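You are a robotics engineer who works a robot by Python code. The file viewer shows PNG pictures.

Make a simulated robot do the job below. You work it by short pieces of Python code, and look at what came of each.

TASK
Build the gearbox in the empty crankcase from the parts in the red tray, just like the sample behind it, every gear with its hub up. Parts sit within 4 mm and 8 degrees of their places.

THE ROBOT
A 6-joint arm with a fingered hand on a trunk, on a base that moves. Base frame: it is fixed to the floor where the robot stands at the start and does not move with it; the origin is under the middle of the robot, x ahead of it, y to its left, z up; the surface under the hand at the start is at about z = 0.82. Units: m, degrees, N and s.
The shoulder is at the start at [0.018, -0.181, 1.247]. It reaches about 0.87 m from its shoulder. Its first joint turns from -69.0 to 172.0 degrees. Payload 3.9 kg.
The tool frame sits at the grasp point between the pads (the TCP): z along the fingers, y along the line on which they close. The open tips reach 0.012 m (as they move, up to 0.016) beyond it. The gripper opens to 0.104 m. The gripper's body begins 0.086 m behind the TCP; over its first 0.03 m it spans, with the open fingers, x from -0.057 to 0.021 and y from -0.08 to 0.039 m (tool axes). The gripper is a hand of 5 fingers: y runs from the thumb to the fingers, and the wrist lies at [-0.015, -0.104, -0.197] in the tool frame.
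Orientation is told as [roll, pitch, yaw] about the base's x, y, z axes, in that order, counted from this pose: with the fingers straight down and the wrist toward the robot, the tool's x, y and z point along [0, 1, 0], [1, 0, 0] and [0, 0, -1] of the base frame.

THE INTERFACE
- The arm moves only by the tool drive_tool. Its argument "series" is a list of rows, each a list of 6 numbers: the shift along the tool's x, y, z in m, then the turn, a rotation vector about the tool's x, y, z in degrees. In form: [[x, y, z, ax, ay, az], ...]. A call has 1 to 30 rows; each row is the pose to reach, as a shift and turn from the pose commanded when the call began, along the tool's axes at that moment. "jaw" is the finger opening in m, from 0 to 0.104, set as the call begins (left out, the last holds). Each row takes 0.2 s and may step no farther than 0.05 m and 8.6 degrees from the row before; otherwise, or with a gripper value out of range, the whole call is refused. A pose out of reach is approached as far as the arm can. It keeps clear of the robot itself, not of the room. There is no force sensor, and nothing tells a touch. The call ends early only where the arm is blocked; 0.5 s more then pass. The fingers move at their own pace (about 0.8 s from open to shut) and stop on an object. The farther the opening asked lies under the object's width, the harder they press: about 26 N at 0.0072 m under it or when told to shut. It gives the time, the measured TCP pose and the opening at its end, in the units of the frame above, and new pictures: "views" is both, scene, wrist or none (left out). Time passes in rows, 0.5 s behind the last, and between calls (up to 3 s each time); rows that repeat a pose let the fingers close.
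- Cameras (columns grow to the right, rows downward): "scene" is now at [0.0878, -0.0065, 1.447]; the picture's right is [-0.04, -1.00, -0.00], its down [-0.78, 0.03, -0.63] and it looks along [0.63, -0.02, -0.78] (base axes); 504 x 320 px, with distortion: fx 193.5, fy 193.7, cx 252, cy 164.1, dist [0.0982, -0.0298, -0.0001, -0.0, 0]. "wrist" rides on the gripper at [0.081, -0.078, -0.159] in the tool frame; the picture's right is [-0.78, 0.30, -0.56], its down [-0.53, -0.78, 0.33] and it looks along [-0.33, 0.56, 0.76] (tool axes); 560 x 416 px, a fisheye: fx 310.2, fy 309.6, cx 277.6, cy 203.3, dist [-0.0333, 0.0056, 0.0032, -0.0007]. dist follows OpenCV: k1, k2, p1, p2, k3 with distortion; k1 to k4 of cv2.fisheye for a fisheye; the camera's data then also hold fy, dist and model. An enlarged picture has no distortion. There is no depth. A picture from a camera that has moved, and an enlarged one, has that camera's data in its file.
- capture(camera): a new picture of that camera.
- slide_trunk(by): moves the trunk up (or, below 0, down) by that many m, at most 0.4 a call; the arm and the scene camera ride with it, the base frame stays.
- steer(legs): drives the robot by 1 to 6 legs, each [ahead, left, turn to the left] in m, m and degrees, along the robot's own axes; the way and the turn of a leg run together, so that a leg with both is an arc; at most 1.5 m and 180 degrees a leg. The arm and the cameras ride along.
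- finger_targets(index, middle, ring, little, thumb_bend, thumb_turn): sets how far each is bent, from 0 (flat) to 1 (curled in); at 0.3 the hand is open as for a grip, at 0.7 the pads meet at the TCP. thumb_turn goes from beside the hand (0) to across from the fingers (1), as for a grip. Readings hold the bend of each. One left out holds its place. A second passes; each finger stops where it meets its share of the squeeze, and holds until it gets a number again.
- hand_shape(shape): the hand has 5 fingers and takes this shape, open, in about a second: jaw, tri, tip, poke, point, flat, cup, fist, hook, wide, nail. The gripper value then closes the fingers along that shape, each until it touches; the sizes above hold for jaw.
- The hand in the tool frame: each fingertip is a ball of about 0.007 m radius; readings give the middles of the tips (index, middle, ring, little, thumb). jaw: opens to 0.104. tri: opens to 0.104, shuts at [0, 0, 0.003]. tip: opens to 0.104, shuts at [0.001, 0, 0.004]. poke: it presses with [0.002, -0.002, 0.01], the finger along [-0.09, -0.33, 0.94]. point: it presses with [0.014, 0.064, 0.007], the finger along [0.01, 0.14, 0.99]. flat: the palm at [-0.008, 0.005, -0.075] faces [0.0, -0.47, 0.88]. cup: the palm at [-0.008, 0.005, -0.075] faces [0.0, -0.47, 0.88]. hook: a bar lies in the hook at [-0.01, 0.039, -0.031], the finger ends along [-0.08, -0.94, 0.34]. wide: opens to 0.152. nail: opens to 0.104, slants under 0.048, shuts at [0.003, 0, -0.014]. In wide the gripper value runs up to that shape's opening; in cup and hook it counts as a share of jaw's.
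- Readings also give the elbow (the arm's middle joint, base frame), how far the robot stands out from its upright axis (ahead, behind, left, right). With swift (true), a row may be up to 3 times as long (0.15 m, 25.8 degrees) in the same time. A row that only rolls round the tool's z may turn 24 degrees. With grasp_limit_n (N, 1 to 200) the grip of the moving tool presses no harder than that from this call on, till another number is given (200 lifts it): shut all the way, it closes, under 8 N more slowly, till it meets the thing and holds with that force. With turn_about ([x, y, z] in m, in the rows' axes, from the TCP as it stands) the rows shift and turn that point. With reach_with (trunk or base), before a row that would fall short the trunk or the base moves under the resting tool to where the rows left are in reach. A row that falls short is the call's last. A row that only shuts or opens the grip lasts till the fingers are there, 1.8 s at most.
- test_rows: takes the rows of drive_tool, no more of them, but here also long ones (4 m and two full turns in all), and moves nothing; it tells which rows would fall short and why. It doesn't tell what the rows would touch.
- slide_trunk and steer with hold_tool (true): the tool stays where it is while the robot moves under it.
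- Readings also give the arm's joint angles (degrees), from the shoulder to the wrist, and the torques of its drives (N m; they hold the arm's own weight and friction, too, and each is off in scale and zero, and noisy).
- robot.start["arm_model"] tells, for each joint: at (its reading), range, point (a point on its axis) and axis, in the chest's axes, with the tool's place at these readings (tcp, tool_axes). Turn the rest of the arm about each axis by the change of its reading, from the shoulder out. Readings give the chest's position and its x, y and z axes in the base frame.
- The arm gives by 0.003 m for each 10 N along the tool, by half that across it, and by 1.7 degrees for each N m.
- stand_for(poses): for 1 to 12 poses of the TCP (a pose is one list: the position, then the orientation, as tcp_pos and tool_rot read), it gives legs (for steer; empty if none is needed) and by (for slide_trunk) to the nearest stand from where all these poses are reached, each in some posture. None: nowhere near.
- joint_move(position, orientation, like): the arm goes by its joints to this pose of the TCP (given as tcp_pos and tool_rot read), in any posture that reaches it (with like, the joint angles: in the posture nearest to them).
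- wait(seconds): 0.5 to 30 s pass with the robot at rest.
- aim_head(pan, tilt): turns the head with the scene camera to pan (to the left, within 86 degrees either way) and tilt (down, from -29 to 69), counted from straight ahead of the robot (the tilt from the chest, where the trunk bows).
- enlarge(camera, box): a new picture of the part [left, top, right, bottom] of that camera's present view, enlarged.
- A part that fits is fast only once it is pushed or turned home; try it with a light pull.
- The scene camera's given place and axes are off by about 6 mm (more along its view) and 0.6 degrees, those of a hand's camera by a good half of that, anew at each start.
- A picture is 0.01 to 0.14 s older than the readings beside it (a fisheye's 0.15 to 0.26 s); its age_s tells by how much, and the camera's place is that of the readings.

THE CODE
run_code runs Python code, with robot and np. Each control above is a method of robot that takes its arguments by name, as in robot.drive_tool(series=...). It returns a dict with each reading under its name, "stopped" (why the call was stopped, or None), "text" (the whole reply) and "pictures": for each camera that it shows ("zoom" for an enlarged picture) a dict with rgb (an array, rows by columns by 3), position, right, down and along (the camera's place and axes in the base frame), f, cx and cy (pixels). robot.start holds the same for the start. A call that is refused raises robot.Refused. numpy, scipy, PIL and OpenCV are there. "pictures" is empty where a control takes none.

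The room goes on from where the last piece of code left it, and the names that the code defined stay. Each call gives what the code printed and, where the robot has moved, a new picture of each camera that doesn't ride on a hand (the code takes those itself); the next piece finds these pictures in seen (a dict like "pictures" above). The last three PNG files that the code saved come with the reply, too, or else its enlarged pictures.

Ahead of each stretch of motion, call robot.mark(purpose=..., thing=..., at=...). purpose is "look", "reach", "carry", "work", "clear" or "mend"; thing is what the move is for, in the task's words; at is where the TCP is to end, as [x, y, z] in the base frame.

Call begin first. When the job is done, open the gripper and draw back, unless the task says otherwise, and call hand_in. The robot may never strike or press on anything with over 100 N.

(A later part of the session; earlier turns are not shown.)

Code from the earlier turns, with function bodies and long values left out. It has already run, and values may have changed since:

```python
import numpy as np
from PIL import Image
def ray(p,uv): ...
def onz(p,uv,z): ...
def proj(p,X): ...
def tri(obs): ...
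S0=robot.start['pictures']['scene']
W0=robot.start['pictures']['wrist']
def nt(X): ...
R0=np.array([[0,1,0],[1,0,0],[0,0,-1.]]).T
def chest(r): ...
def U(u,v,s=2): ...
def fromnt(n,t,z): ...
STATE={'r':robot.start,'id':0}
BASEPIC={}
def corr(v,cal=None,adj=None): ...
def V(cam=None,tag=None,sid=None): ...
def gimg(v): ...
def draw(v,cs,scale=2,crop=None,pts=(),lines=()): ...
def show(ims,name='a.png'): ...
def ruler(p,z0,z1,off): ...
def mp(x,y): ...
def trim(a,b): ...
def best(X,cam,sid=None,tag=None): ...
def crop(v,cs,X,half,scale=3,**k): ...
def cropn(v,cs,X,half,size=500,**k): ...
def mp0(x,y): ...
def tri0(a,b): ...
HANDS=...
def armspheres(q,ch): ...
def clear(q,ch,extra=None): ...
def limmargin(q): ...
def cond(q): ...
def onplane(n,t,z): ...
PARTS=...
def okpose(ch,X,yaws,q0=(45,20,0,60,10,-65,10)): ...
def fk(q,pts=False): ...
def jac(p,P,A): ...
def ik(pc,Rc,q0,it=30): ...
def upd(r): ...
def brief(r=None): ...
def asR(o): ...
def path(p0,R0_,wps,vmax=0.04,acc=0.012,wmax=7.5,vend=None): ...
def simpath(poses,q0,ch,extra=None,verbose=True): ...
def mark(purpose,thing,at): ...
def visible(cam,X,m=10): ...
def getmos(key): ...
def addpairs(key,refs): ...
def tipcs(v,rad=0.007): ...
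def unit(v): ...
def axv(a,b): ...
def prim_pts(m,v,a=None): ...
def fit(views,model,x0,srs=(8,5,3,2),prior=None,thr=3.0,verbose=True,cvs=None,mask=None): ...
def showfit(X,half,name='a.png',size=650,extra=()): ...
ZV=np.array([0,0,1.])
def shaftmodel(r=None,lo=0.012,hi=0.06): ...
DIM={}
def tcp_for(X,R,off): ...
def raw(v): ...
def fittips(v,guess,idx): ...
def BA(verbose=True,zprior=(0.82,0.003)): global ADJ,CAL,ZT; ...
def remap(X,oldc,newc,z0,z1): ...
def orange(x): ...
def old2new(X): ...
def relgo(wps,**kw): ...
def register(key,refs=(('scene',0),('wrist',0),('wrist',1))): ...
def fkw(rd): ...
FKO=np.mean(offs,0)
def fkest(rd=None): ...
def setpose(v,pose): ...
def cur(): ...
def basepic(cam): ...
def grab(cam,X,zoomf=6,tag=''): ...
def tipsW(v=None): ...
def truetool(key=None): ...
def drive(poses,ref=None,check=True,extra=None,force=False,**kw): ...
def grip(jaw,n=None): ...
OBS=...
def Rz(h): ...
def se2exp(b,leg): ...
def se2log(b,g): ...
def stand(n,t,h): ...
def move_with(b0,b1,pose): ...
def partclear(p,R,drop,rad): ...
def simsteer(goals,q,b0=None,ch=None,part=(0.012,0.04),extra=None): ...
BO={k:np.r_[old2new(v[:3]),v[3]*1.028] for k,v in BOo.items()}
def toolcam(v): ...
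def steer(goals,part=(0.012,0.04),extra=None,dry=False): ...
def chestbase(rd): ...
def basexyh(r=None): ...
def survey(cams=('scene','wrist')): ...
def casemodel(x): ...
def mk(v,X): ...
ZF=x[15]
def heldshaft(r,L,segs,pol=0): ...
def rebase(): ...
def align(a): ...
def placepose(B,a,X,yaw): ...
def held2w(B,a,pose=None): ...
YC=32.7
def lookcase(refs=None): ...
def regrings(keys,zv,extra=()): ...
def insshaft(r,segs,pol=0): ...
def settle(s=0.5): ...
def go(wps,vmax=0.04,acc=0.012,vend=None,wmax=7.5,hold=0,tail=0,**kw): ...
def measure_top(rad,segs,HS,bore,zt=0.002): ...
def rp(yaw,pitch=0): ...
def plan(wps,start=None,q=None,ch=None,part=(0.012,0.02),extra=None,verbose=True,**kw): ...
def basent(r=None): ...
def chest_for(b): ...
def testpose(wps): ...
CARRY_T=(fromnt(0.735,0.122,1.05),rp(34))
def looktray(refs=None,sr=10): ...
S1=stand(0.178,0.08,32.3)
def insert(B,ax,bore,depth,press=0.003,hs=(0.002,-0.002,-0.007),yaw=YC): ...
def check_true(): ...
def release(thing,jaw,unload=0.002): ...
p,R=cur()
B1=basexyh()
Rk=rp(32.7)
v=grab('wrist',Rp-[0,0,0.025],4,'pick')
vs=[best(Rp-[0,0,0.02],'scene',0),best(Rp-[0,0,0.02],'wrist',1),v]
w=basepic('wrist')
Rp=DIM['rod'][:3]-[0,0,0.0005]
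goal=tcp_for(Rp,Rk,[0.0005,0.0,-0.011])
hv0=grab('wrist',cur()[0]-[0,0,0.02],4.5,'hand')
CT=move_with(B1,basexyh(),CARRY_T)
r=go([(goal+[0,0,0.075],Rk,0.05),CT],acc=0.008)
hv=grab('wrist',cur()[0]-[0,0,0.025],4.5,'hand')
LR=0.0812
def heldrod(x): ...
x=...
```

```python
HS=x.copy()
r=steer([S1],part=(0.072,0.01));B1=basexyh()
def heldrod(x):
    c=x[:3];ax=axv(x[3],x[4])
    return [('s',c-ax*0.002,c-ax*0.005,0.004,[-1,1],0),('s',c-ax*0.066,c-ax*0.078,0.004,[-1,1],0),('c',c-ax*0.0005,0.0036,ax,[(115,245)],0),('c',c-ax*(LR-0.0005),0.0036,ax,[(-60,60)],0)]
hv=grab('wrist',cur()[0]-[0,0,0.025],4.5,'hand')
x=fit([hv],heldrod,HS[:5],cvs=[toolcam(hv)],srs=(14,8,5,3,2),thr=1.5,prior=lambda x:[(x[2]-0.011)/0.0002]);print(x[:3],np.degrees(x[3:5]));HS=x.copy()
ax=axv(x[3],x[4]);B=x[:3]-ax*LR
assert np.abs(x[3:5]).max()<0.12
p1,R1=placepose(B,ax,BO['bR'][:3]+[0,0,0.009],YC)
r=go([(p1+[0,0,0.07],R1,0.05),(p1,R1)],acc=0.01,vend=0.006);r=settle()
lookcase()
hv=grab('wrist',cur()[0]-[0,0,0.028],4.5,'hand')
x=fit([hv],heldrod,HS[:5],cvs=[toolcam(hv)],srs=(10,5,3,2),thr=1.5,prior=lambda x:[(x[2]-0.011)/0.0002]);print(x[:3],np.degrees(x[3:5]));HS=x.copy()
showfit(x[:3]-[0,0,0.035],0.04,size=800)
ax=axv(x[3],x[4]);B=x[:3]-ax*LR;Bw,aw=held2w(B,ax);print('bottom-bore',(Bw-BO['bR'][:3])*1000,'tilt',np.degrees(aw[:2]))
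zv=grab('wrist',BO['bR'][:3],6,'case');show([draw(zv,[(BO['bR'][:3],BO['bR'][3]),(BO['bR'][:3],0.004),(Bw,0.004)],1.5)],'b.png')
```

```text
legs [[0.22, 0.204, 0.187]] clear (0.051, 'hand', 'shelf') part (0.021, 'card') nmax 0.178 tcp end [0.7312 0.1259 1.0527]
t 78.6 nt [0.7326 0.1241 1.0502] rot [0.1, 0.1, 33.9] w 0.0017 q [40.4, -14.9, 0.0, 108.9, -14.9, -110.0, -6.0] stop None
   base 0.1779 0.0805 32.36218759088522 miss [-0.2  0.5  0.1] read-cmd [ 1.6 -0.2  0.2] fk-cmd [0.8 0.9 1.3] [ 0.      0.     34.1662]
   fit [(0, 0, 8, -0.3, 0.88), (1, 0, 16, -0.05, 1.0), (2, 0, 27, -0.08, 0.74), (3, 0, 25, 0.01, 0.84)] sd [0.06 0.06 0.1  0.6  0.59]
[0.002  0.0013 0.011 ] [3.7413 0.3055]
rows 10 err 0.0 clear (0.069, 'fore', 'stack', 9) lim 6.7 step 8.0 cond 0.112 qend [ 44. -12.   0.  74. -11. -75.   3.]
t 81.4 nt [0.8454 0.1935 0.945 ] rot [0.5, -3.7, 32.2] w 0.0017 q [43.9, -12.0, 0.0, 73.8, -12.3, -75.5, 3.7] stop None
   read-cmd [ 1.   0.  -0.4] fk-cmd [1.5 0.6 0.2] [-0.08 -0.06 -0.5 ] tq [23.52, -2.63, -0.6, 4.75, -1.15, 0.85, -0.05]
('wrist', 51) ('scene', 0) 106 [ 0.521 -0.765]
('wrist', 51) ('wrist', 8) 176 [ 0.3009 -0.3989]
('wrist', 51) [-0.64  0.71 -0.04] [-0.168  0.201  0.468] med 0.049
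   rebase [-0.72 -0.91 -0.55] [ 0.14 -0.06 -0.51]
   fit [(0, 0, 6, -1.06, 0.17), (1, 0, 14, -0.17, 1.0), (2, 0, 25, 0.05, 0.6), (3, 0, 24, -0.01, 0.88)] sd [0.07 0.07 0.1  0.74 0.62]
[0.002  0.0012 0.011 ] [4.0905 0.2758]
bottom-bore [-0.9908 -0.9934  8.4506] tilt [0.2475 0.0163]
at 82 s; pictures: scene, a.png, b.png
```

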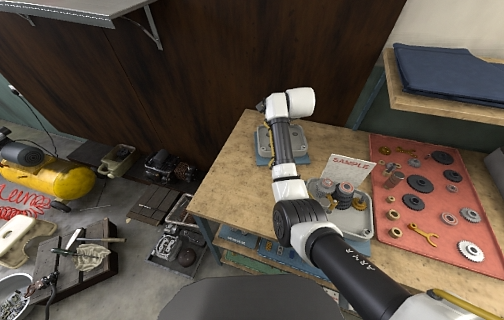

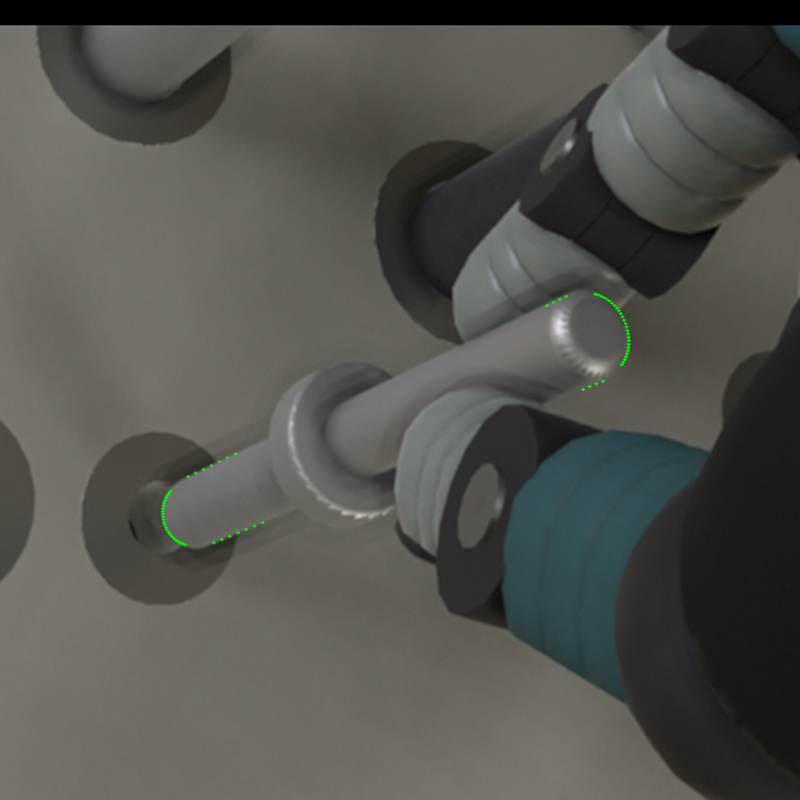

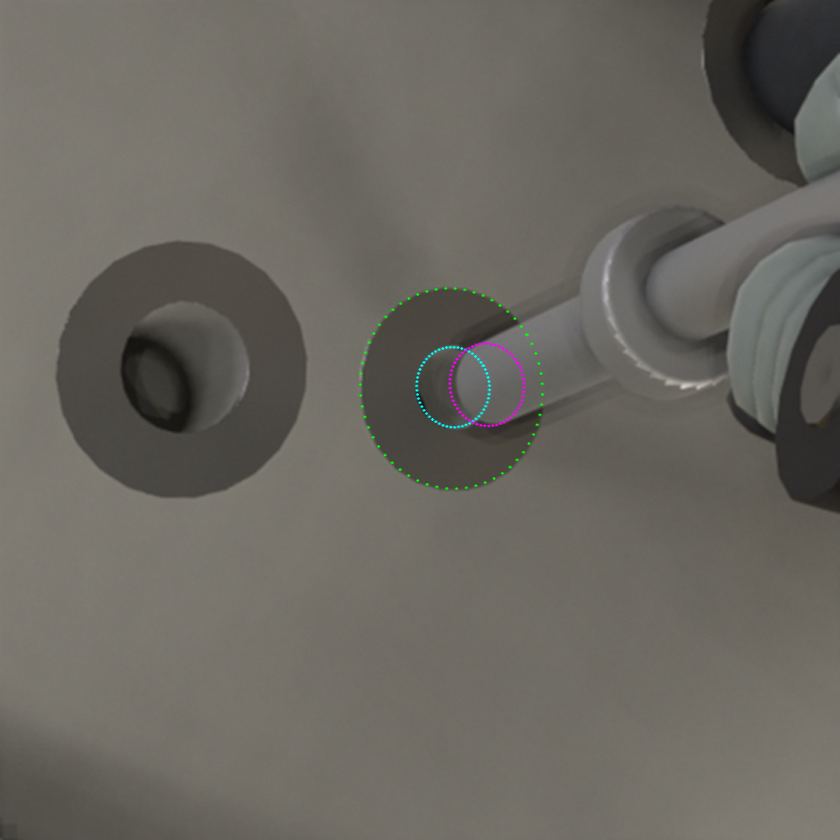

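```python
ps=[placepose(B,ax,BO['bR'][:3]+[0,0,h],YC) for h in (0.004,0.0015,-0.001,-0.004)]
r=drive(ps);r=settle();pt,Rt=check_true()
hv=grab('wrist',cur()[0]-[0,0,0.028],4.5,'hand')
Tw,_=held2w(HS[:3],ax,(pt,Rt));print('top-bore if no slip',(Tw-BO['bR'][:3])*1000)
show([draw(hv,[(BO['bR'][:3],BO['bR'][3]),(Tw,0.0036)],1.5)],'a.png')
```

```text
rows 4 err 0.0 clear (0.066, 'fore', 'stack', 2) lim 11.4 step 1.0 cond 0.128 qend [ 43. -12.   0.  73. -12. -73.   3.]
t 83.1 nt [0.8475 0.1929 0.9337] rot [0.5, -3.7, 32.6] w 0.0007 q [43.4, -11.7, 0.0, 72.7, -11.6, -73.8, 3.5] stop None
   read-cmd [ 3.3 -0.1  1.3] fk-cmd [2.4 0.  3.3] [-0.02  0.3  -0.02] tq [22.34, -2.6, -0.43, 4.92, -1.2, 0.86, -0.11]
('wrist', 53) ('scene', 0) 71 [0.243  0.2089]
('wrist', 53) ('wrist', 8) 137 [0.5009 0.3742]
('wrist', 53) [ 1.76 -0.42 -0.26] [-0.174 -0.269  0.02 ] med 0.049
   true-cmd [ 0.23 -0.59  0.73]
top-bore if no slip [ 0.2941 -0.5941 77.9268]
at 84 s; pictures: scene, a.png
```

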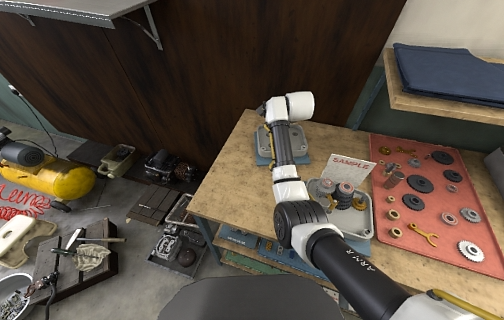

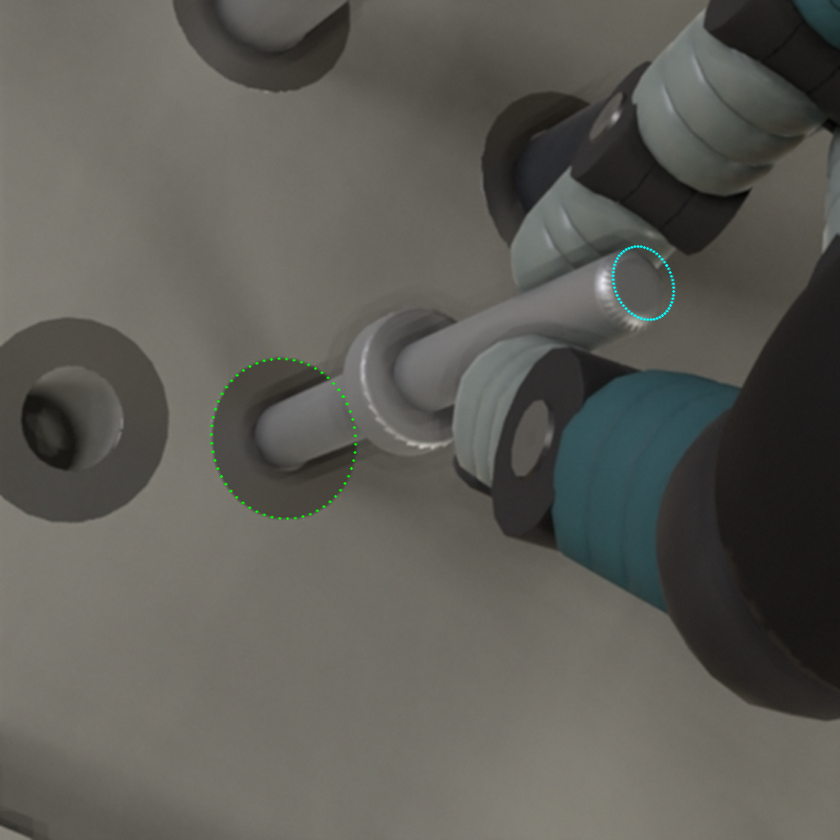

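```python
ps=[placepose(B,ax,BO['bR'][:3]+[0,0.0003,h],YC) for h in (-0.009,-0.014,-0.017,-0.0188)]
r=drive(ps);r=settle();print(r['joint torques']);pt,Rt=check_true()
hv=grab('wrist',cur()[0]-[0,0,0.028],4.5,'hand')
show([draw(hv,[(BO['bR'][:3],BO['bR'][3]),(BO['bR'][:3]+[0,0,0.0644],0.0036),(BO['bR'][:3]+[0,0,0.024],0.008)],1.5)],'a.png')
Tw,_=held2w(HS[:3],ax,(pt,Rt));print('top-bore if no slip',(Tw-BO['bR'][:3])*1000)
CARRY_F=(fromnt(0.69,0.055,1.03),rp(34,8))
p,R=cur();Kp=fromnt(0.858,-0.229,0.885)
print(testpose([(p+[0,0,0.06],R,0.05),CARRY_F]))
s=plan([(p+[0,0,0.06],R,0.05),CARRY_F])
for nb,tb,h,y2 in((0.13,-0.2,32.3,50),(0.15,-0.2,32.3,50),(0.15,-0.25,32.3,50),(0.15,-0.25,32.3,42)):
    ST=stand(nb,tb,h);simsteer([ST],s['q'],part=(0.051,0.007))
    st=move_with(B1,ST,s['end'])
    s2=plan([(fromnt(0.72,-0.27,0.97),rp(y2),0.05),(fromnt(0.80,-0.26,0.915),rp(y2),0.03),(Kp+[0,0,0.022],rp(y2),0.01),(Kp-[0,0,0.011],rp(y2))],start=st,q=s['q'],ch=chest_for(ST))
```

```text
rows 4 err 0.0 clear (0.063, 'fore', 'stack', 2) lim 11.4 step 1.6 cond 0.124 qend [ 42. -12.   0.  71. -12. -71.   4.]
t 84.6 nt [0.8468 0.1938 0.919 ] rot [0.5, -3.8, 32.6] w 0.0007 q [42.5, -11.6, 0.0, 71.5, -11.7, -71.7, 3.7] stop None
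   read-cmd [2.4 0.3 1.4] fk-cmd [ 2.2 -0.1  4.4] [-0.08  0.21 -0.03] tq [21.3, -1.68, -0.25, 4.12, -0.86, 0.61, -0.14]
[21.09, -1.65, -0.39, 4.07, -0.91, 0.4, -0.09]
('wrist', 55) ('scene', 0) 71 [-0.4025 -1.1775]
('wrist', 55) ('wrist', 8) 127 [-0.1157 -0.972 ]
('wrist', 55) [ 2.51 -0.74 -1.06] [-0.117 -0.252  0.05 ] med 0.057
   true-cmd [ 0.38 -0.61  1.92]
top-bore if no slip [ 0.431  -0.3143 64.3199]
('OK', [25, -6, 0, 130, -4, -108, -4])
rows 9 err 0.0 clear (0.066, 'fore', 'stack', 0) part (0.03, 'card', 26) lim 6.9 step 11.3 cond 0.072 q [  25.   -6.    0.  130.   -4. -108.   -4.]
legs [[-0.145, -0.243, -0.06]] clear (0.054, 'hand', 'shelf') part (0.016, 'card') nmax 0.177 tcp end [ 0.6427 -0.2244  1.03  ]
rows 10 err 0.0 clear (-0.028, 'fe', 'shelf', 7) part (0.095, 'sample', 14) lim 7.4 step 13.3 cond 0.073 q [ 49.  10.   0.  56.  22. -69. -25.]
legs [[-0.126, -0.25, -0.06]] clear (0.05, 'hand', 'shelf') part (0.012, 'card') nmax 0.177 tcp end [ 0.6627 -0.2244  1.03  ]
rows 10 err 0.0 clear (-0.026, 'fe', 'shelf', 7) part (0.095, 'sample', 12) lim 7.2 step 11.5 cond 0.072 q [ 44.  10.   0.  64.  22. -72. -22.]
legs [[-0.145, -0.297, -0.06]] clear (0.048, 'hand', 'shelf') part (0.012, 'card') nmax 0.177 tcp end [ 0.6627 -0.2744  1.03  ]
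rows 10 err 0.0 clear (-0.025, 'fe', 'shelf', 7) part (0.095, 'sample', 13) lim 7.4 step 12.1 cond 0.074 q [ 47.   4.   0.  60.  16. -70. -21.]
legs [[-0.145, -0.297, -0.06]] clear (0.048, 'hand', 'shelf') part (0.012, 'card') nmax 0.177 tcp end [ 0.6627 -0.2744  1.03  ]
rows 10 err 0.0 clear (-0.018, 'fe', 'shelf', 7) part (0.095, 'sample', 12) lim 7.7 step 11.5 cond 0.075 q [ 45.   3.   0.  62.   9. -69. -12.]
at 85 s; pictures: scene, a.png
```

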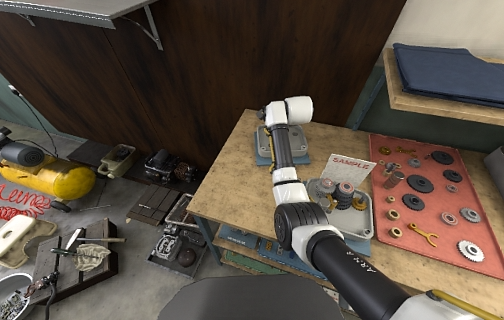

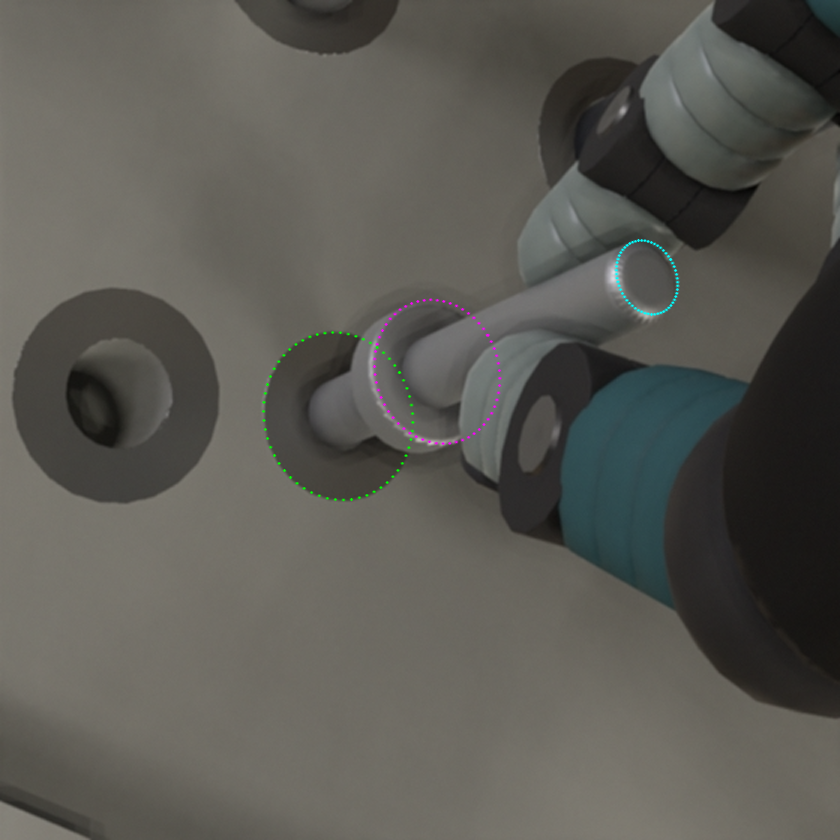

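```python
sv=grab('scene',fromnt(0.80,-0.10,1.15),5,'shelf')
P_=armspheres(STATE['r']['joint angles'],chest(STATE['r']))[0]
av=grab('scene',P_[10,:3]-[0,0,0.03],4.5,'arm')
c=corr(av);cs=[(s_[:3],s_[3],None,0,s_[:3]-c['position']) for s_ in P_]
show([draw(av,cs,2.4)],'a.png')
show([draw(sv,[],2.4,pts=[fromnt(0.77,-0.07,1.147),fromnt(0.77,-0.07,1.164)])],'b.png')
Image.fromarray(BASEPIC[('wrist',45)]['rgb']).resize((1120,832),Image.LANCZOS).crop((500,0,1120,500)).save('c.png')
```

```text
at 85 s; pictures: a.png, b.png, c.png
```

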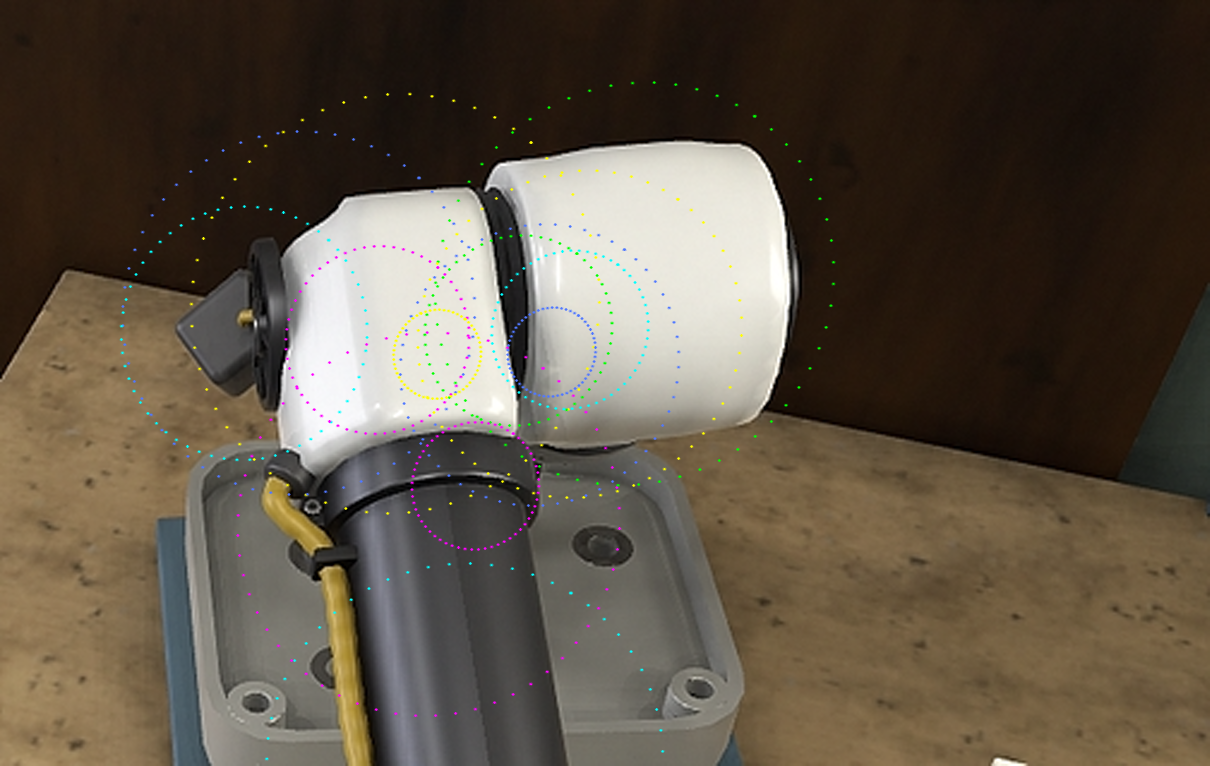

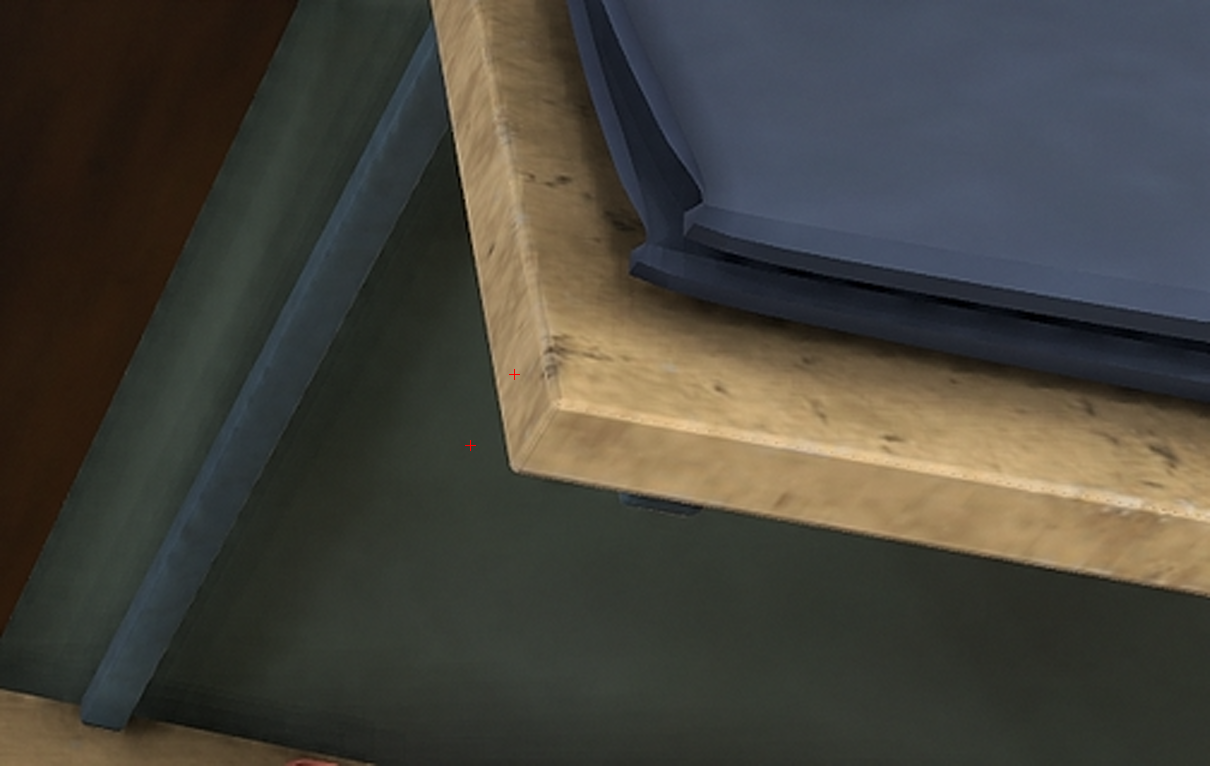

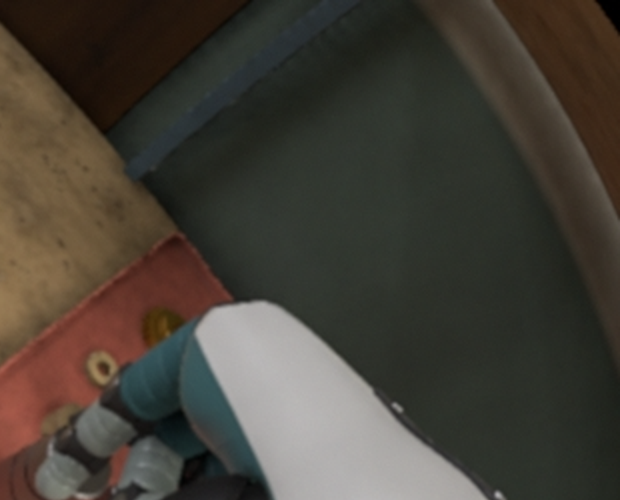

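```python
cS=corr(BASEPIC[('scene',0)]);cW=corr(BASEPIC[('wrist',0)])
X,e=tri([(cS,proj(S0,fromnt(0.7627,-0.0761,1.1475))),(corr(sv),U(516,471,2.4))]);print(nt(X),e)
Xr=np.array([0.9351,-0.8095,1.1475]);X,e=tri([(cS,proj(S0,Xr)),(cW,proj(W0,Xr))]);print(nt(X),e)
for z in (1.14,1.145,1.15,1.155): print(z,nt(onz(corr(sv),U(516,471,2.4),z)),nt(onz(cS,proj(S0,fromnt(0.7627,-0.0761,1.1475)),z)),nt(onz(cW,proj(W0,fromnt(0.7323,-0.1559,1.15)),z)), 'bracket',nt(onz(corr(sv),U(660,513,2.4),z-0.02)))
```

```text
[ 0.7714 -0.0812  1.1421] [np.float64(0.00021373391584773692), np.float64(0.00021373391584750734)]
[ 0.7828 -1.0102  1.1421] [np.float64(0.0013394986226066081), np.float64(0.0013394986226065986)]
1.14 [ 0.7754 -0.0827  1.14  ] [ 0.7757 -0.0814  1.14  ] [ 0.7848 -0.1532  1.14  ] bracket [ 0.8034 -0.1242  1.12  ]
1.145 [ 0.7668 -0.0795  1.145 ] [ 0.7642 -0.0805  1.145 ] [ 0.7611 -0.1551  1.145 ] bracket [ 0.7949 -0.1206  1.125 ]
1.15 [ 0.7583 -0.0763  1.15  ] [ 0.7528 -0.0795  1.15  ] [ 0.7375 -0.1571  1.15  ] bracket [ 0.7865 -0.117   1.13  ]
1.155 [ 0.7497 -0.0732  1.155 ] [ 0.7413 -0.0785  1.155 ] [ 0.7138 -0.1591  1.155 ] bracket [ 0.778  -0.1134  1.135 ]
at 85 s; pictures: none, as the robot has not moved
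```

```python
OBS['shelf']=(0.769,1.1,-1.0,-0.078,1.140,1.205);OBS['bracket']=(0.785,1.09,-0.132,-0.105,1.115,1.15)
def onx(v,uv,xt):
    c=toolcam(v);d=ray(c,uv)[0];X=c['position']+d*((xt-c['position'][1])/d[1]);return R0.T@X
b45=BASEPIC[('wrist',45)]
for nm,uv,xt in [('thumbtip',(520,596),0),('thumbIP',(530,608),0),('thumbMCP',(590,628),0),('bulge',(680,578),0),('idx tip',(560,478),0),('DIP',(582,447),0.001),('PIP',(622,397),0.003),('MCP',(700,345),0.006),('mid DIP',(630,505),-0.009),('mid PIP',(668,452),-0.01)]:
    print(nm,onx(b45,U(*uv),xt))
b3=BASEPIC[('wrist',3)]
for nm,uv,xt in [('thumbIP',(525,625),0),('thumbMCP',(595,648),0),('idx tip',(543,452),0.0086),('DIP',(565,420),0.008),('PIP',(612,375),0.008),('ring',(700,470),-0.025)]:
    print(nm,onx(b3,U(*uv),xt))
hv=V('wrist','pick',45)[-1];show([draw(BASEPIC[('wrist',45)],[],3)[600:1200,700:1400],draw(BASEPIC[('wrist',3)],[],3)[500:1100,700:1400]])
```

```text
thumbtip [ 0.     -0.021   0.0026]
thumbIP [ 0.     -0.0257 -0.0058]
thumbMCP [ 0.     -0.0336 -0.0376]
bulge [ 0.     -0.0241 -0.0648]
idx tip [0.     0.0216 0.0036]
DIP [ 0.001   0.0301 -0.006 ]
PIP [ 0.003   0.0413 -0.0245]
MCP [ 0.006   0.0407 -0.0613]
mid DIP [-0.009   0.0087 -0.0263]
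mid PIP [-0.01    0.0243 -0.0366]
thumbIP [ 0.     -0.0311 -0.0063]
thumbMCP [ 0.     -0.0389 -0.042 ]
idx tip [0.0086 0.027  0.0044]
DIP [ 0.008   0.0382 -0.0019]
PIP [ 0.008   0.0474 -0.0232]
ring [-0.025   0.0274 -0.0347]
at 85 s; pictures: a.png
```

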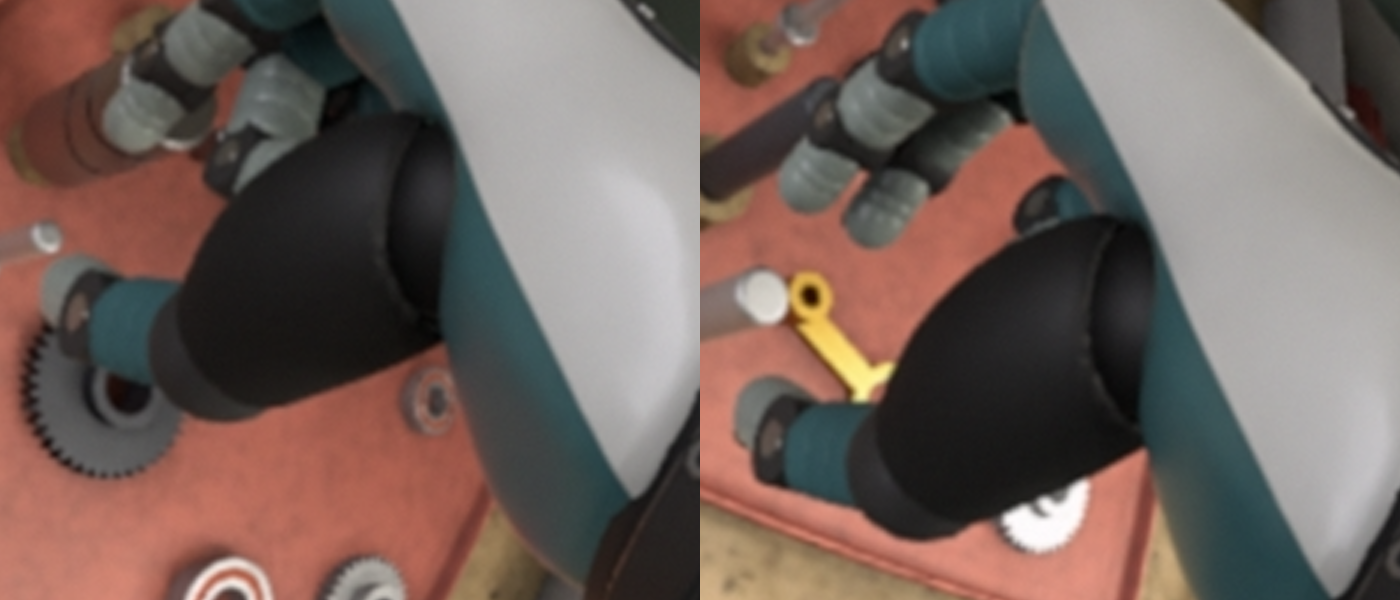

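```python
def armspheres(q,ch):
    c,C=ch;p,R,P,A=fk(q,True);P=P@C.T+c;A=A@C.T;p=C@p+c;R=C@R;p=p+R@FKO
    sh,el,f0,wr=P[1],P[2],P[3],P[4];fe=f0+A[3]*((wr-f0)@A[3]);ea=unit(fe-wr)
    S=[[*(sh+(el-sh)*s),0.055] for s in(0.3,0.55,0.8)]+[[*el,0.066]]+[[*(f0+(fe-f0)*s),r_] for s,r_ in((-0.2,0.047),(0.1,0.045),(0.4,0.038),(0.7,0.038))]+[[*fe,0.036],[*(fe+ea*0.02),0.033],[*(wr+ea*0.015),0.040],[*(wr-ea*0.015),0.041]]
    names=['up']*3+['elbow']+['fore']*4+['fe','fe','wr','wr']+['cam','camarm','j7']+['hand']*6
    H=np.c_[HANDS[:,:3]@R.T+p,HANDS[:,3]]
    return np.vstack([S,H]),names
HANDS[0,3]=0.028
def fingers(shape,w):
    yt=w/2+0.007;S=[];N=[]
    def chain(nm,pts):
        for a,b in zip(pts[:-1],pts[1:]):
            for s_ in(0,0.5): S.append(np.array(a)*(1-s_)+np.array(b)*s_);N.append(nm)
        S.append(np.array(pts[-1]));N.append(nm)
    chain('thumb',[(0,-yt-0.001,0.003,0.008),(0,-yt-0.007,-0.008,0.009),(0,-0.6*yt-0.022,-0.04,0.010),(0,-0.028,-0.065,0.019)])
    def ext(nm,x,x0): chain(nm,[(x,yt,0.004,0.007),(x,yt+0.011,-0.005,0.008),((x+x0)/2,0.8*yt+0.026,-0.024,0.009),(x0,0.04,-0.061,0.01)])
    def curl(nm,x,dz): chain(nm,[(x,-0.005,-0.047+dz,0.007),(x,0.009,-0.027+dz,0.008),(x,0.025,-0.036+dz,0.009),(x,0.035,-0.065+dz,0.01)])
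    if shape=='tri': ext('index',0.0086,0.008);ext('middle',-0.0086,-0.01)
    else: ext('index',0.0005,0.006);curl('middle',-0.009,0)
    curl('ring',-0.025,-0.006);curl('little',-0.039,-0.012)
    return np.array(S),N
CYL={}
def setcyl(k,X,r,top): CYL[k]=(X[0],X[1],r,top)
for k,r_,top in(('drum',0.016,0.901),('kick',0.006,0.885),('dow1',0.005,0.845),('dow2',0.005,0.845)): setcyl(k,fromnt(*PARTS[k],0),r_,top)
for k,r_ in dict(D1=0.041,D2=0.037,D3=0.032,D4=0.028,L1=0.017,L2=0.021,L3=0.026,L4=0.03,brass=0.022).items():
    setcyl(k,fromnt(*PARTS[k],0),r_,0.832);setcyl(k+'h',fromnt(*PARTS[k],0),0.0135,0.840)
for i in range(5): setcyl('st%d'%i,fromnt(0.618+0.06*i,-0.23,0),0.016,0.841)
setcyl('cL',BO['bL'],0.0075,ZF+0.0765);setcyl('cD',BO['bD'],0.009,ZF+0.0765);setcyl('cR',BO['bR'],0.004,ZF+0.0645)
def fineclear(poses,shape,w,skip=(),held=None,verbose=True):
    S,N=fingers(shape,w);res={}
    if held is not None: S=np.vstack([S,held]);N=N+['held']*len(held)
    isheld=np.array([n=='held' for n in N])
    for i,(p_,R_) in enumerate(poses):
        X=S[:,:3]@R_.T+p_
        for k,(cx,cy,r_,top) in CYL.items():
            if k in skip: continue
            dr=np.hypot(X[:,0]-cx,X[:,1]-cy)-r_;dz=X[:,2]-top
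            d=np.where(isheld,np.hypot(np.maximum(dr-S[:,3],0),np.maximum(dz,0)),np.hypot(np.maximum(dr,0),np.maximum(dz,0))-S[:,3]);j=d.argmin()
            if d[j]<res.get(k,(0.015,))[0]: res[k]=(round(float(d[j]),4),N[j],i)
    if verbose: print('   fine',dict(sorted(res.items(),key=lambda a:a[1][0])))
    return res
def dense(start,wps): return path(*start,wps,vmax=0.004,acc=0.004,wmax=7.5/10)
p,R=cur();s=plan([(p+[0,0,0.06],R,0.05),CARRY_F])
ST=stand(0.15,-0.25,32.3);simsteer([ST],s['q'],part=(0.051,0.007));st=move_with(B1,ST,s['end'])
YK=45;Rk=rp(YK);G=Kp-[0,0,0.013]
W1=[(fromnt(0.72,-0.29,0.94),rp(YK,4),0.05),(G+Rk@[-0.05,-0.02,-0.012],Rk,0.02),(G+Rk@[-0.022,0,0],Rk)]
s2=plan(W1,start=st,q=s['q'],ch=chest_for(ST));fineclear(dense(st,W1),'tip',0.03)
fineclear(dense(s2['end'],[(G,Rk)]),'tip',0.03)
W2=[(G+[0,0,0.02],Rk,0.004),(fromnt(0.845,-0.255,0.905),rp(YK,10),0.02),(fromnt(0.77,-0.28,0.93),rp(YK,12),0.04),st]
s3=plan(W2,start=(G,Rk),q=s2['q'],ch=chest_for(ST),part=(0.049,0.006));fineclear(dense((G,Rk),W2)[4:],'tip',0.008,skip=('kick',),held=[[0,0,0.049,0.006],[0,0,0.02,0.006]])
```

```text
rows 9 err 0.0 clear (0.066, 'fore', 'stack', 0) part (0.03, 'card', 26) lim 6.9 step 11.3 cond 0.072 q [  25.   -6.    0.  130.   -4. -108.   -4.]
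legs [[-0.145, -0.297, -0.06]] clear (0.055, 'hand', 'shelf') part (0.012, 'card') nmax 0.177 tcp end [ 0.6627 -0.2744  1.03  ]
rows 10 err 0.0 clear (0.009, 'wr', 'shelf', 6) part (0.111, 'sample', 9) lim 8.4 step 13.7 cond 0.074 q [ 47.   6.   0.  58.  14. -68. -17.]
   fine {}
   fine {'kick': (0.0075, 'middle', 5), 'drum': (0.012, 'thumb', 5)}
rows 10 err 0.0 clear (0.011, 'wr', 'shelf', 1) part (0.113, 'sample', 23) lim 6.8 step 12.6 cond 0.072 q [  25.   -6.    0.  130.   -4. -108.   -5.]
   fine {'st4': (0.0018, 'held', 0), 'drum': (0.0145, 'held', 24)}
at 85 s; pictures: none, as the robot has not moved
```

```python
r=release('fork rod',0.03,0.0015)
p,R=cur()
r=go([(p+[0,0,0.06],R,0.05),CARRY_F],acc=0.01)
mark('reach','splined kick shaft',G)
r=steer([ST])
print('fk-cmd',(fkest()[0]-cur()[0])*1000)
r=go(W1,vend=0.008);r=settle()
looktray((('scene',0),('wrist',0),('wrist',45)))
v=grab('wrist',Kp-[0,0,0.022],4.5,'pick')
def kickmodel(x):
    c=x[:3]
    return [('s',c-ZV*0.022,c-ZV*0.04,x[3],{'wrist':[-1,1]},0),('c',c-ZV*0.0005,x[3]-0.0004,ZV,[(115,245)],0)]
x=fit([v],kickmodel,[*Kp,0.006],srs=(12,8,5,3,2),prior=lambda x:[(x[2]-0.885)/0.002]);print(nt(x[:3]),x[3])
showfit(x[:3]-[0,0,0.025],0.04,'a.png',800)
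w=basepic('wrist');Image.fromarray(w['rgb']).resize((1120,832),Image.LANCZOS).save('w.png')
```

```text
t 86.4 nt [0.8468 0.1935 0.9188] rot [0.5, -3.7, 32.6] w 0.0313 q [42.5, -11.6, 0.0, 71.5, -11.6, -71.8, 3.7] stop None
   read-cmd [ 2.5 -0.  -0.3] fk-cmd [1.9 0.1 2.3] [-0.06  0.36  0.01] tq [22.72, -2.49, -0.41, 4.96, -1.08, 0.74, -0.09]
rows 10 err 0.0 clear (0.065, 'fore', 'stack', 0) lim 6.8 step 10.6 cond 0.072 qend [  25.   -6.    0.  130.   -4. -108.   -4.]
t 89.0 nt [0.6938 0.0535 1.0307] rot [-0.1, -7.6, 34.1] w 0.0314 q [26.4, -5.4, 0.0, 129.1, -4.3, -109.1, -4.7] stop None
   read-cmd [ 4.  -0.7  0.7] fk-cmd [4.  0.1 2.8] [-0.52  0.19  0.1 ] tq [14.98, -0.33, -0.33, 2.84, -0.46, 0.72, -0.1]
legs [[-0.144, -0.297, -0.058]] clear (0.051, 'hand', 'shelf') part (0.014, 'card') nmax 0.177 tcp end [ 0.6651 -0.2744  1.0338]
t 91.9 nt [ 0.6636 -0.2758  1.0305] rot [-0.2, -7.5, 34.0] w 0.0314 q [26.6, -5.7, 0.0, 129.0, -4.5, -109.1, -4.9] stop None
   base 0.1462 -0.2478 32.10278395019296 miss [-4.1  1.5 -0.2] read-cmd [ 4.3 -0.7  0.5] fk-cmd [4.  1.3 3.5] [ 0.     -8.     33.7449]
fk-cmd [3.9965 1.318  3.4732]
rows 11 err 0.0 clear (0.009, 'wr', 'shelf', 6) lim 8.5 step 12.4 cond 0.074 qend [ 48.   6.   0.  56.  15. -67. -17.]
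t 94.5 nt [ 0.8717 -0.2507  0.8717] rot [0.0, 0.2, 45.3] w 0.0314 q [48.2, 6.0, 0.0, 56.9, 14.7, -68.1, -17.4] stop None
   read-cmd [ 2.1 -3.1 -0.3] fk-cmd [ 2.7 -0.9 -0. ] [-0.29  0.05  0.28] tq [24.01, 1.32, -0.55, 5.14, -0.91, 0.69, -0.1]
('wrist', 60) ('scene', 0) 72 [1.3983 0.144 ]
('wrist', 60) ('wrist', 0) 108 [ 1.3877 -0.462 ]
('wrist', 60) ('wrist', 45) 214 [ 1.7042 -0.3151]
('wrist', 60) [1.94 0.58 1.15] [ 0.02  -0.088 -0.291] med 0.061
   rebase [ 2.04 -0.94 -0.03] [-0.15  0.03  0.26]
   fit [(0, 0, 22, 0.03, 0.91), (1, 0, 27, -0.1, 0.85)] sd [0.62 0.08 1.   0.04]
[ 0.857  -0.2286  0.8849] 0.005949661864975635
at 95 s; pictures: scene, a.png, w.png
```

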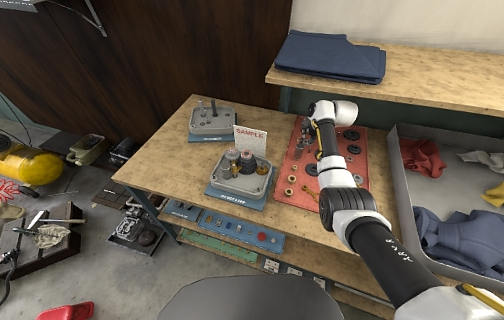

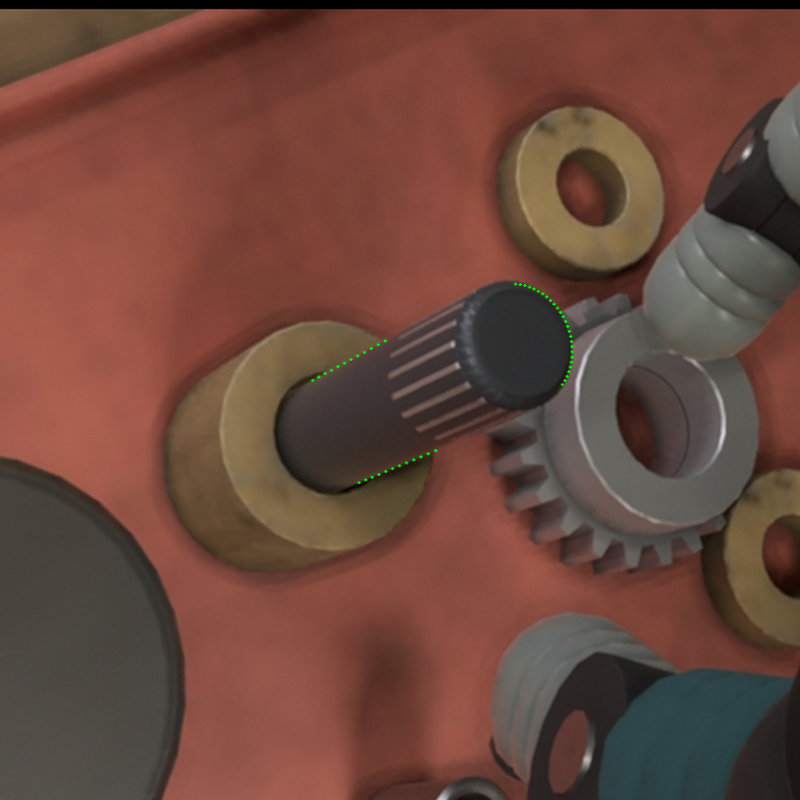

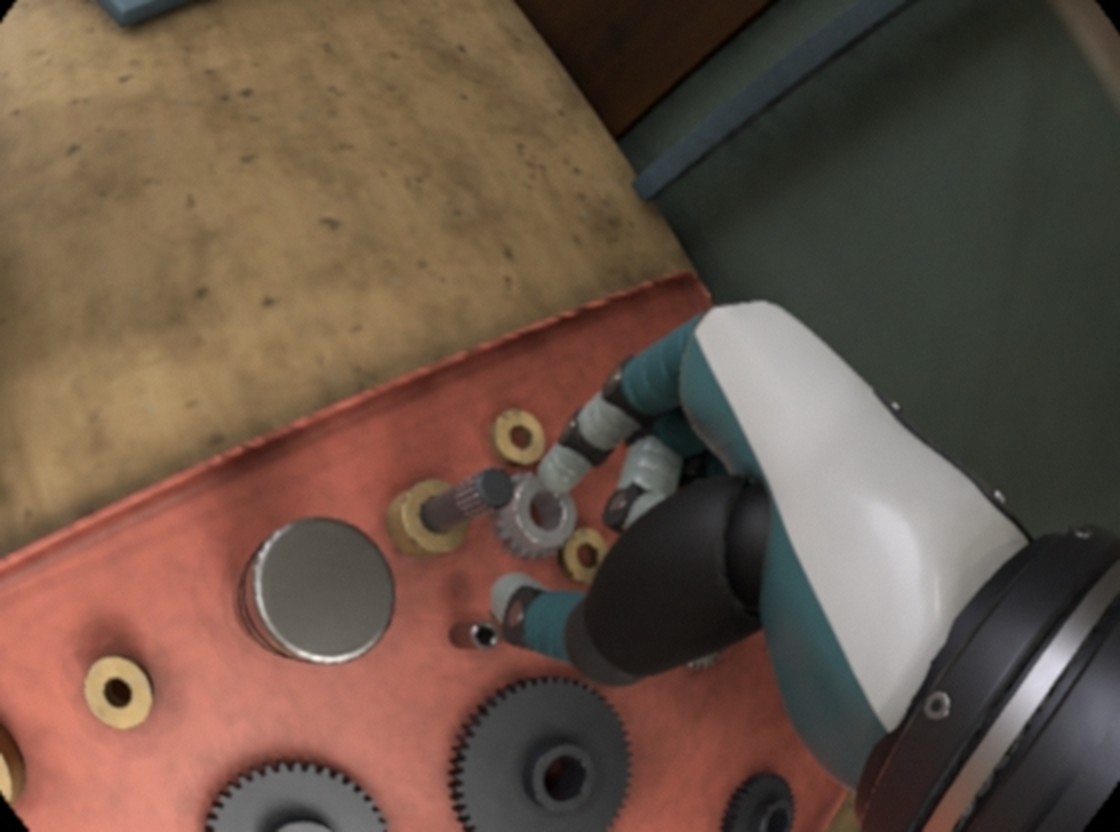

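```python
Kx=x.copy()
x=fit([v],lambda x:[('c',np.r_[Kx[:2],x[0]],x[1],ZV,[(-100,100)],0),('c',np.r_[Kx[:2],x[2]],x[1],ZV,[(-50,50)],0)],[0.840,0.012,0.824],srs=(8,5,3,2));print('stand',x)
GEAR={}
def hubmodel(arc=None,arcb=None):
    return lambda x:[('c',x[:3],x[3],ZV,arc or [(100,260)],0),('c',x[:3],x[4],ZV,arcb,0)]
for k in('D1','L1'):
    X=fromnt(*PARTS[k],0.840);vv=grab('wrist',X,6,'tray')
    vs=[vv,best(X,'wrist',1)]+([best(X,'scene',0),best(X,'wrist',0)] if k=='D1' else [])
    x=fit(vs,hubmodel(),[*X,0.013,0.009 if k=='D1' else 0.0078],srs=(14,8,5,3,2));GEAR[k]=x;print(k,nt(x[:3]),x[3:])
    rt={'D1':0.0405,'L1':0.0165}[k]
    showfit(x[:3],0.045 if k=='D1' else 0.025,k+'.png',480,extra=[('c',x[:3]-[0,0,0.008],rt,ZV,None,0),('c',x[:3]-[0,0,0.016],rt,ZV,[(-90,90)],0),('c',x[:3]-[0,0,0.008],x[3],ZV,[(-90,90)],0)])
```

```text
fit [(0, 0, 41, -0.03, 0.9), (1, 0, 19, -0.02, 0.84)] sd [0.09 0.03 0.1 ]
stand [0.843  0.0123 0.8256]
   fit [(0, 0, 33, -0.12, 0.76), (0, 1, 12, 0.28, 1.0), (0, 2, 25, 0.2, 0.88), (0, 3, 11, 0.5, 0.64), (1, 0, 63, -0.17, 0.87), (1, 1, 72, 0.33, 0.96), (1, 2, 72, 0.04, 0.94), (1, 3, 72, 0.26, 0.85)] sd [0.04 0.03 0.05 0.02 0.01]
D1 [ 0.8471 -0.3345  0.8401] [0.0134 0.0092]
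   fit [(0, 0, 7, -0.16, 0.43), (0, 1, 25, 0.92, 0.28), (1, 0, 22, -0.06, 0.55), (1, 1, 61, -0.08, 0.54)] sd [0.15 0.04 0.17 0.05 0.03]
L1 [ 0.9095 -0.2507  0.8287] [0.0119 0.011 ]
at 95 s; pictures: D1.png, L1.png
```

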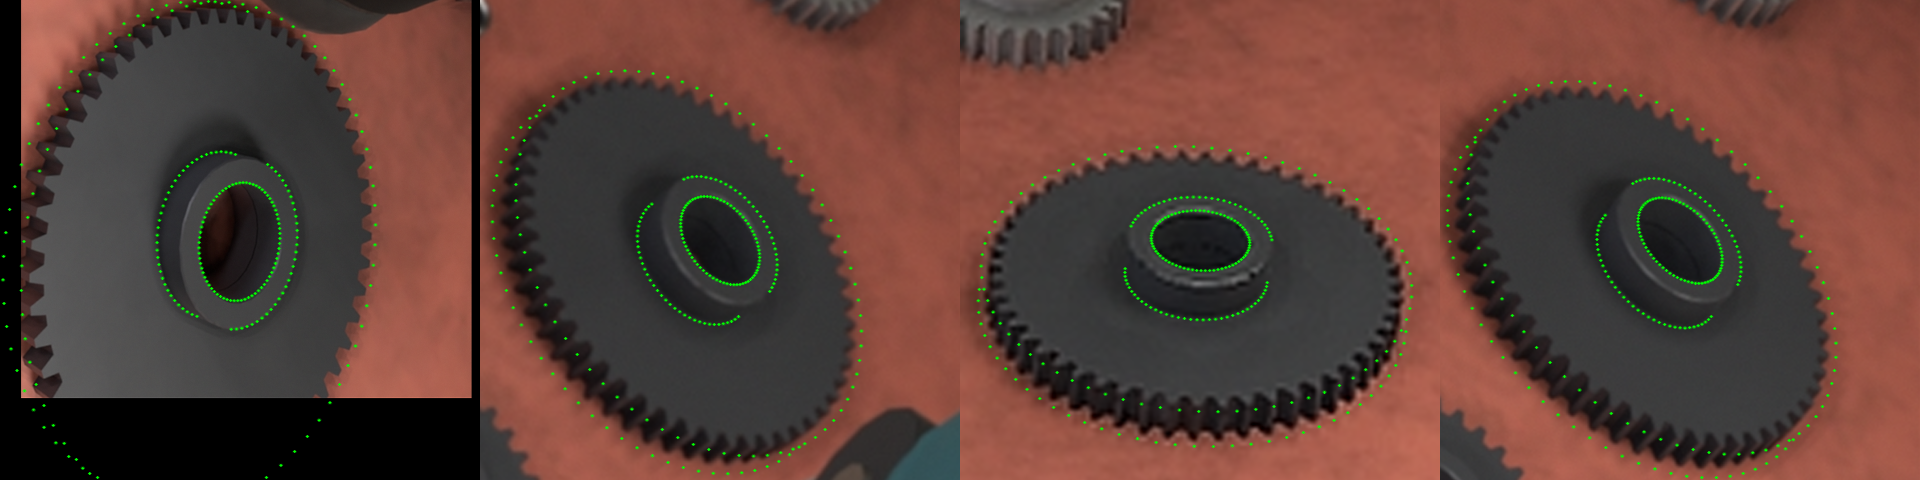

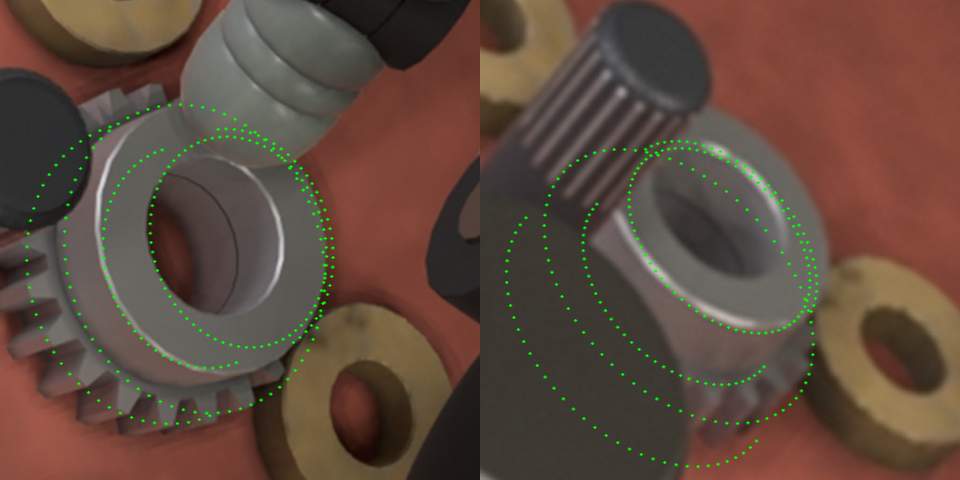

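```python
G=tcp_for(Kx[:3],Rk,[0.0006,0,-0.013])
r=go([(G,Rk)],vmax=0.02,acc=0.006)
r=grip(0.0,6)
hv=grab('wrist',cur()[0]-[0,0,0.015],4.5,'hand');show([draw(hv,[],1.4)],'a.png')
CF=move_with(B1,basexyh(),CARRY_F)
W2=[(G+[0,0,0.022],Rk,0.003),(fromnt(0.845,-0.255,0.906),rp(YK,10),0.02),(fromnt(0.77,-0.28,0.93),rp(YK,12),0.04),CF]
s3=plan(W2,part=(0.049,0.006),acc=0.006);fineclear(dense((G,Rk),W2)[5:],'tip',0.008,skip=('kick',),held=[[0,0,0.048,0.006],[0,0,0.02,0.006]])
```

```text
rows 4 err 0.0 clear (0.023, 'fe', 'shelf', 0) lim 26.6 step 1.5 cond 0.087 qend [ 46.   4.   0.  61.  12. -69. -15.]
t 96.1 nt [ 0.8592 -0.2298  0.8722] rot [0.1, 0.1, 44.7] w 0.0314 q [45.9, 3.4, 0.0, 61.1, 11.6, -69.5, -14.8] stop None
   read-cmd [ 2.  -0.4  0.3] fk-cmd [0.7 0.5 0.2] [-0.19  0.08 -0.26] tq [23.71, 0.4, -0.47, 4.83, -0.91, 0.59, -0.09]
t 97.6 nt [ 0.8596 -0.23    0.872 ] rot [0.1, 0.2, 44.8] w 0.0096 q [46.0, 3.4, 0.0, 61.0, 11.6, -69.5, -14.8] stop None
   read-cmd [ 2.4 -0.5  0.1] fk-cmd [1.2 0.7 0.4] [-0.18  0.09 -0.26] tq [23.39, 0.84, -0.64, 5.12, -0.88, 0.63, -0.09]
   tips [[0.001, 0.0107, 0.004], [-0.0086, -0.0035, -0.0505], [0.0001, -0.0115, 0.0029]] [0.67, 0.94, 0.97, 0.98, 0.66, 1.0]
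rows 14 err 0.0 clear (0.008, 'wr', 'shelf', 2) part (0.113, 'sample', 23) lim 6.3 step 10.0 cond 0.071 q [  25.   -5.    0.  130.   -4. -109.   -4.]
   fine {'st4': (0.0056, 'held', 0), 'drum': (0.0146, 'held', 23)}
at 98 s; pictures: scene, a.png
```

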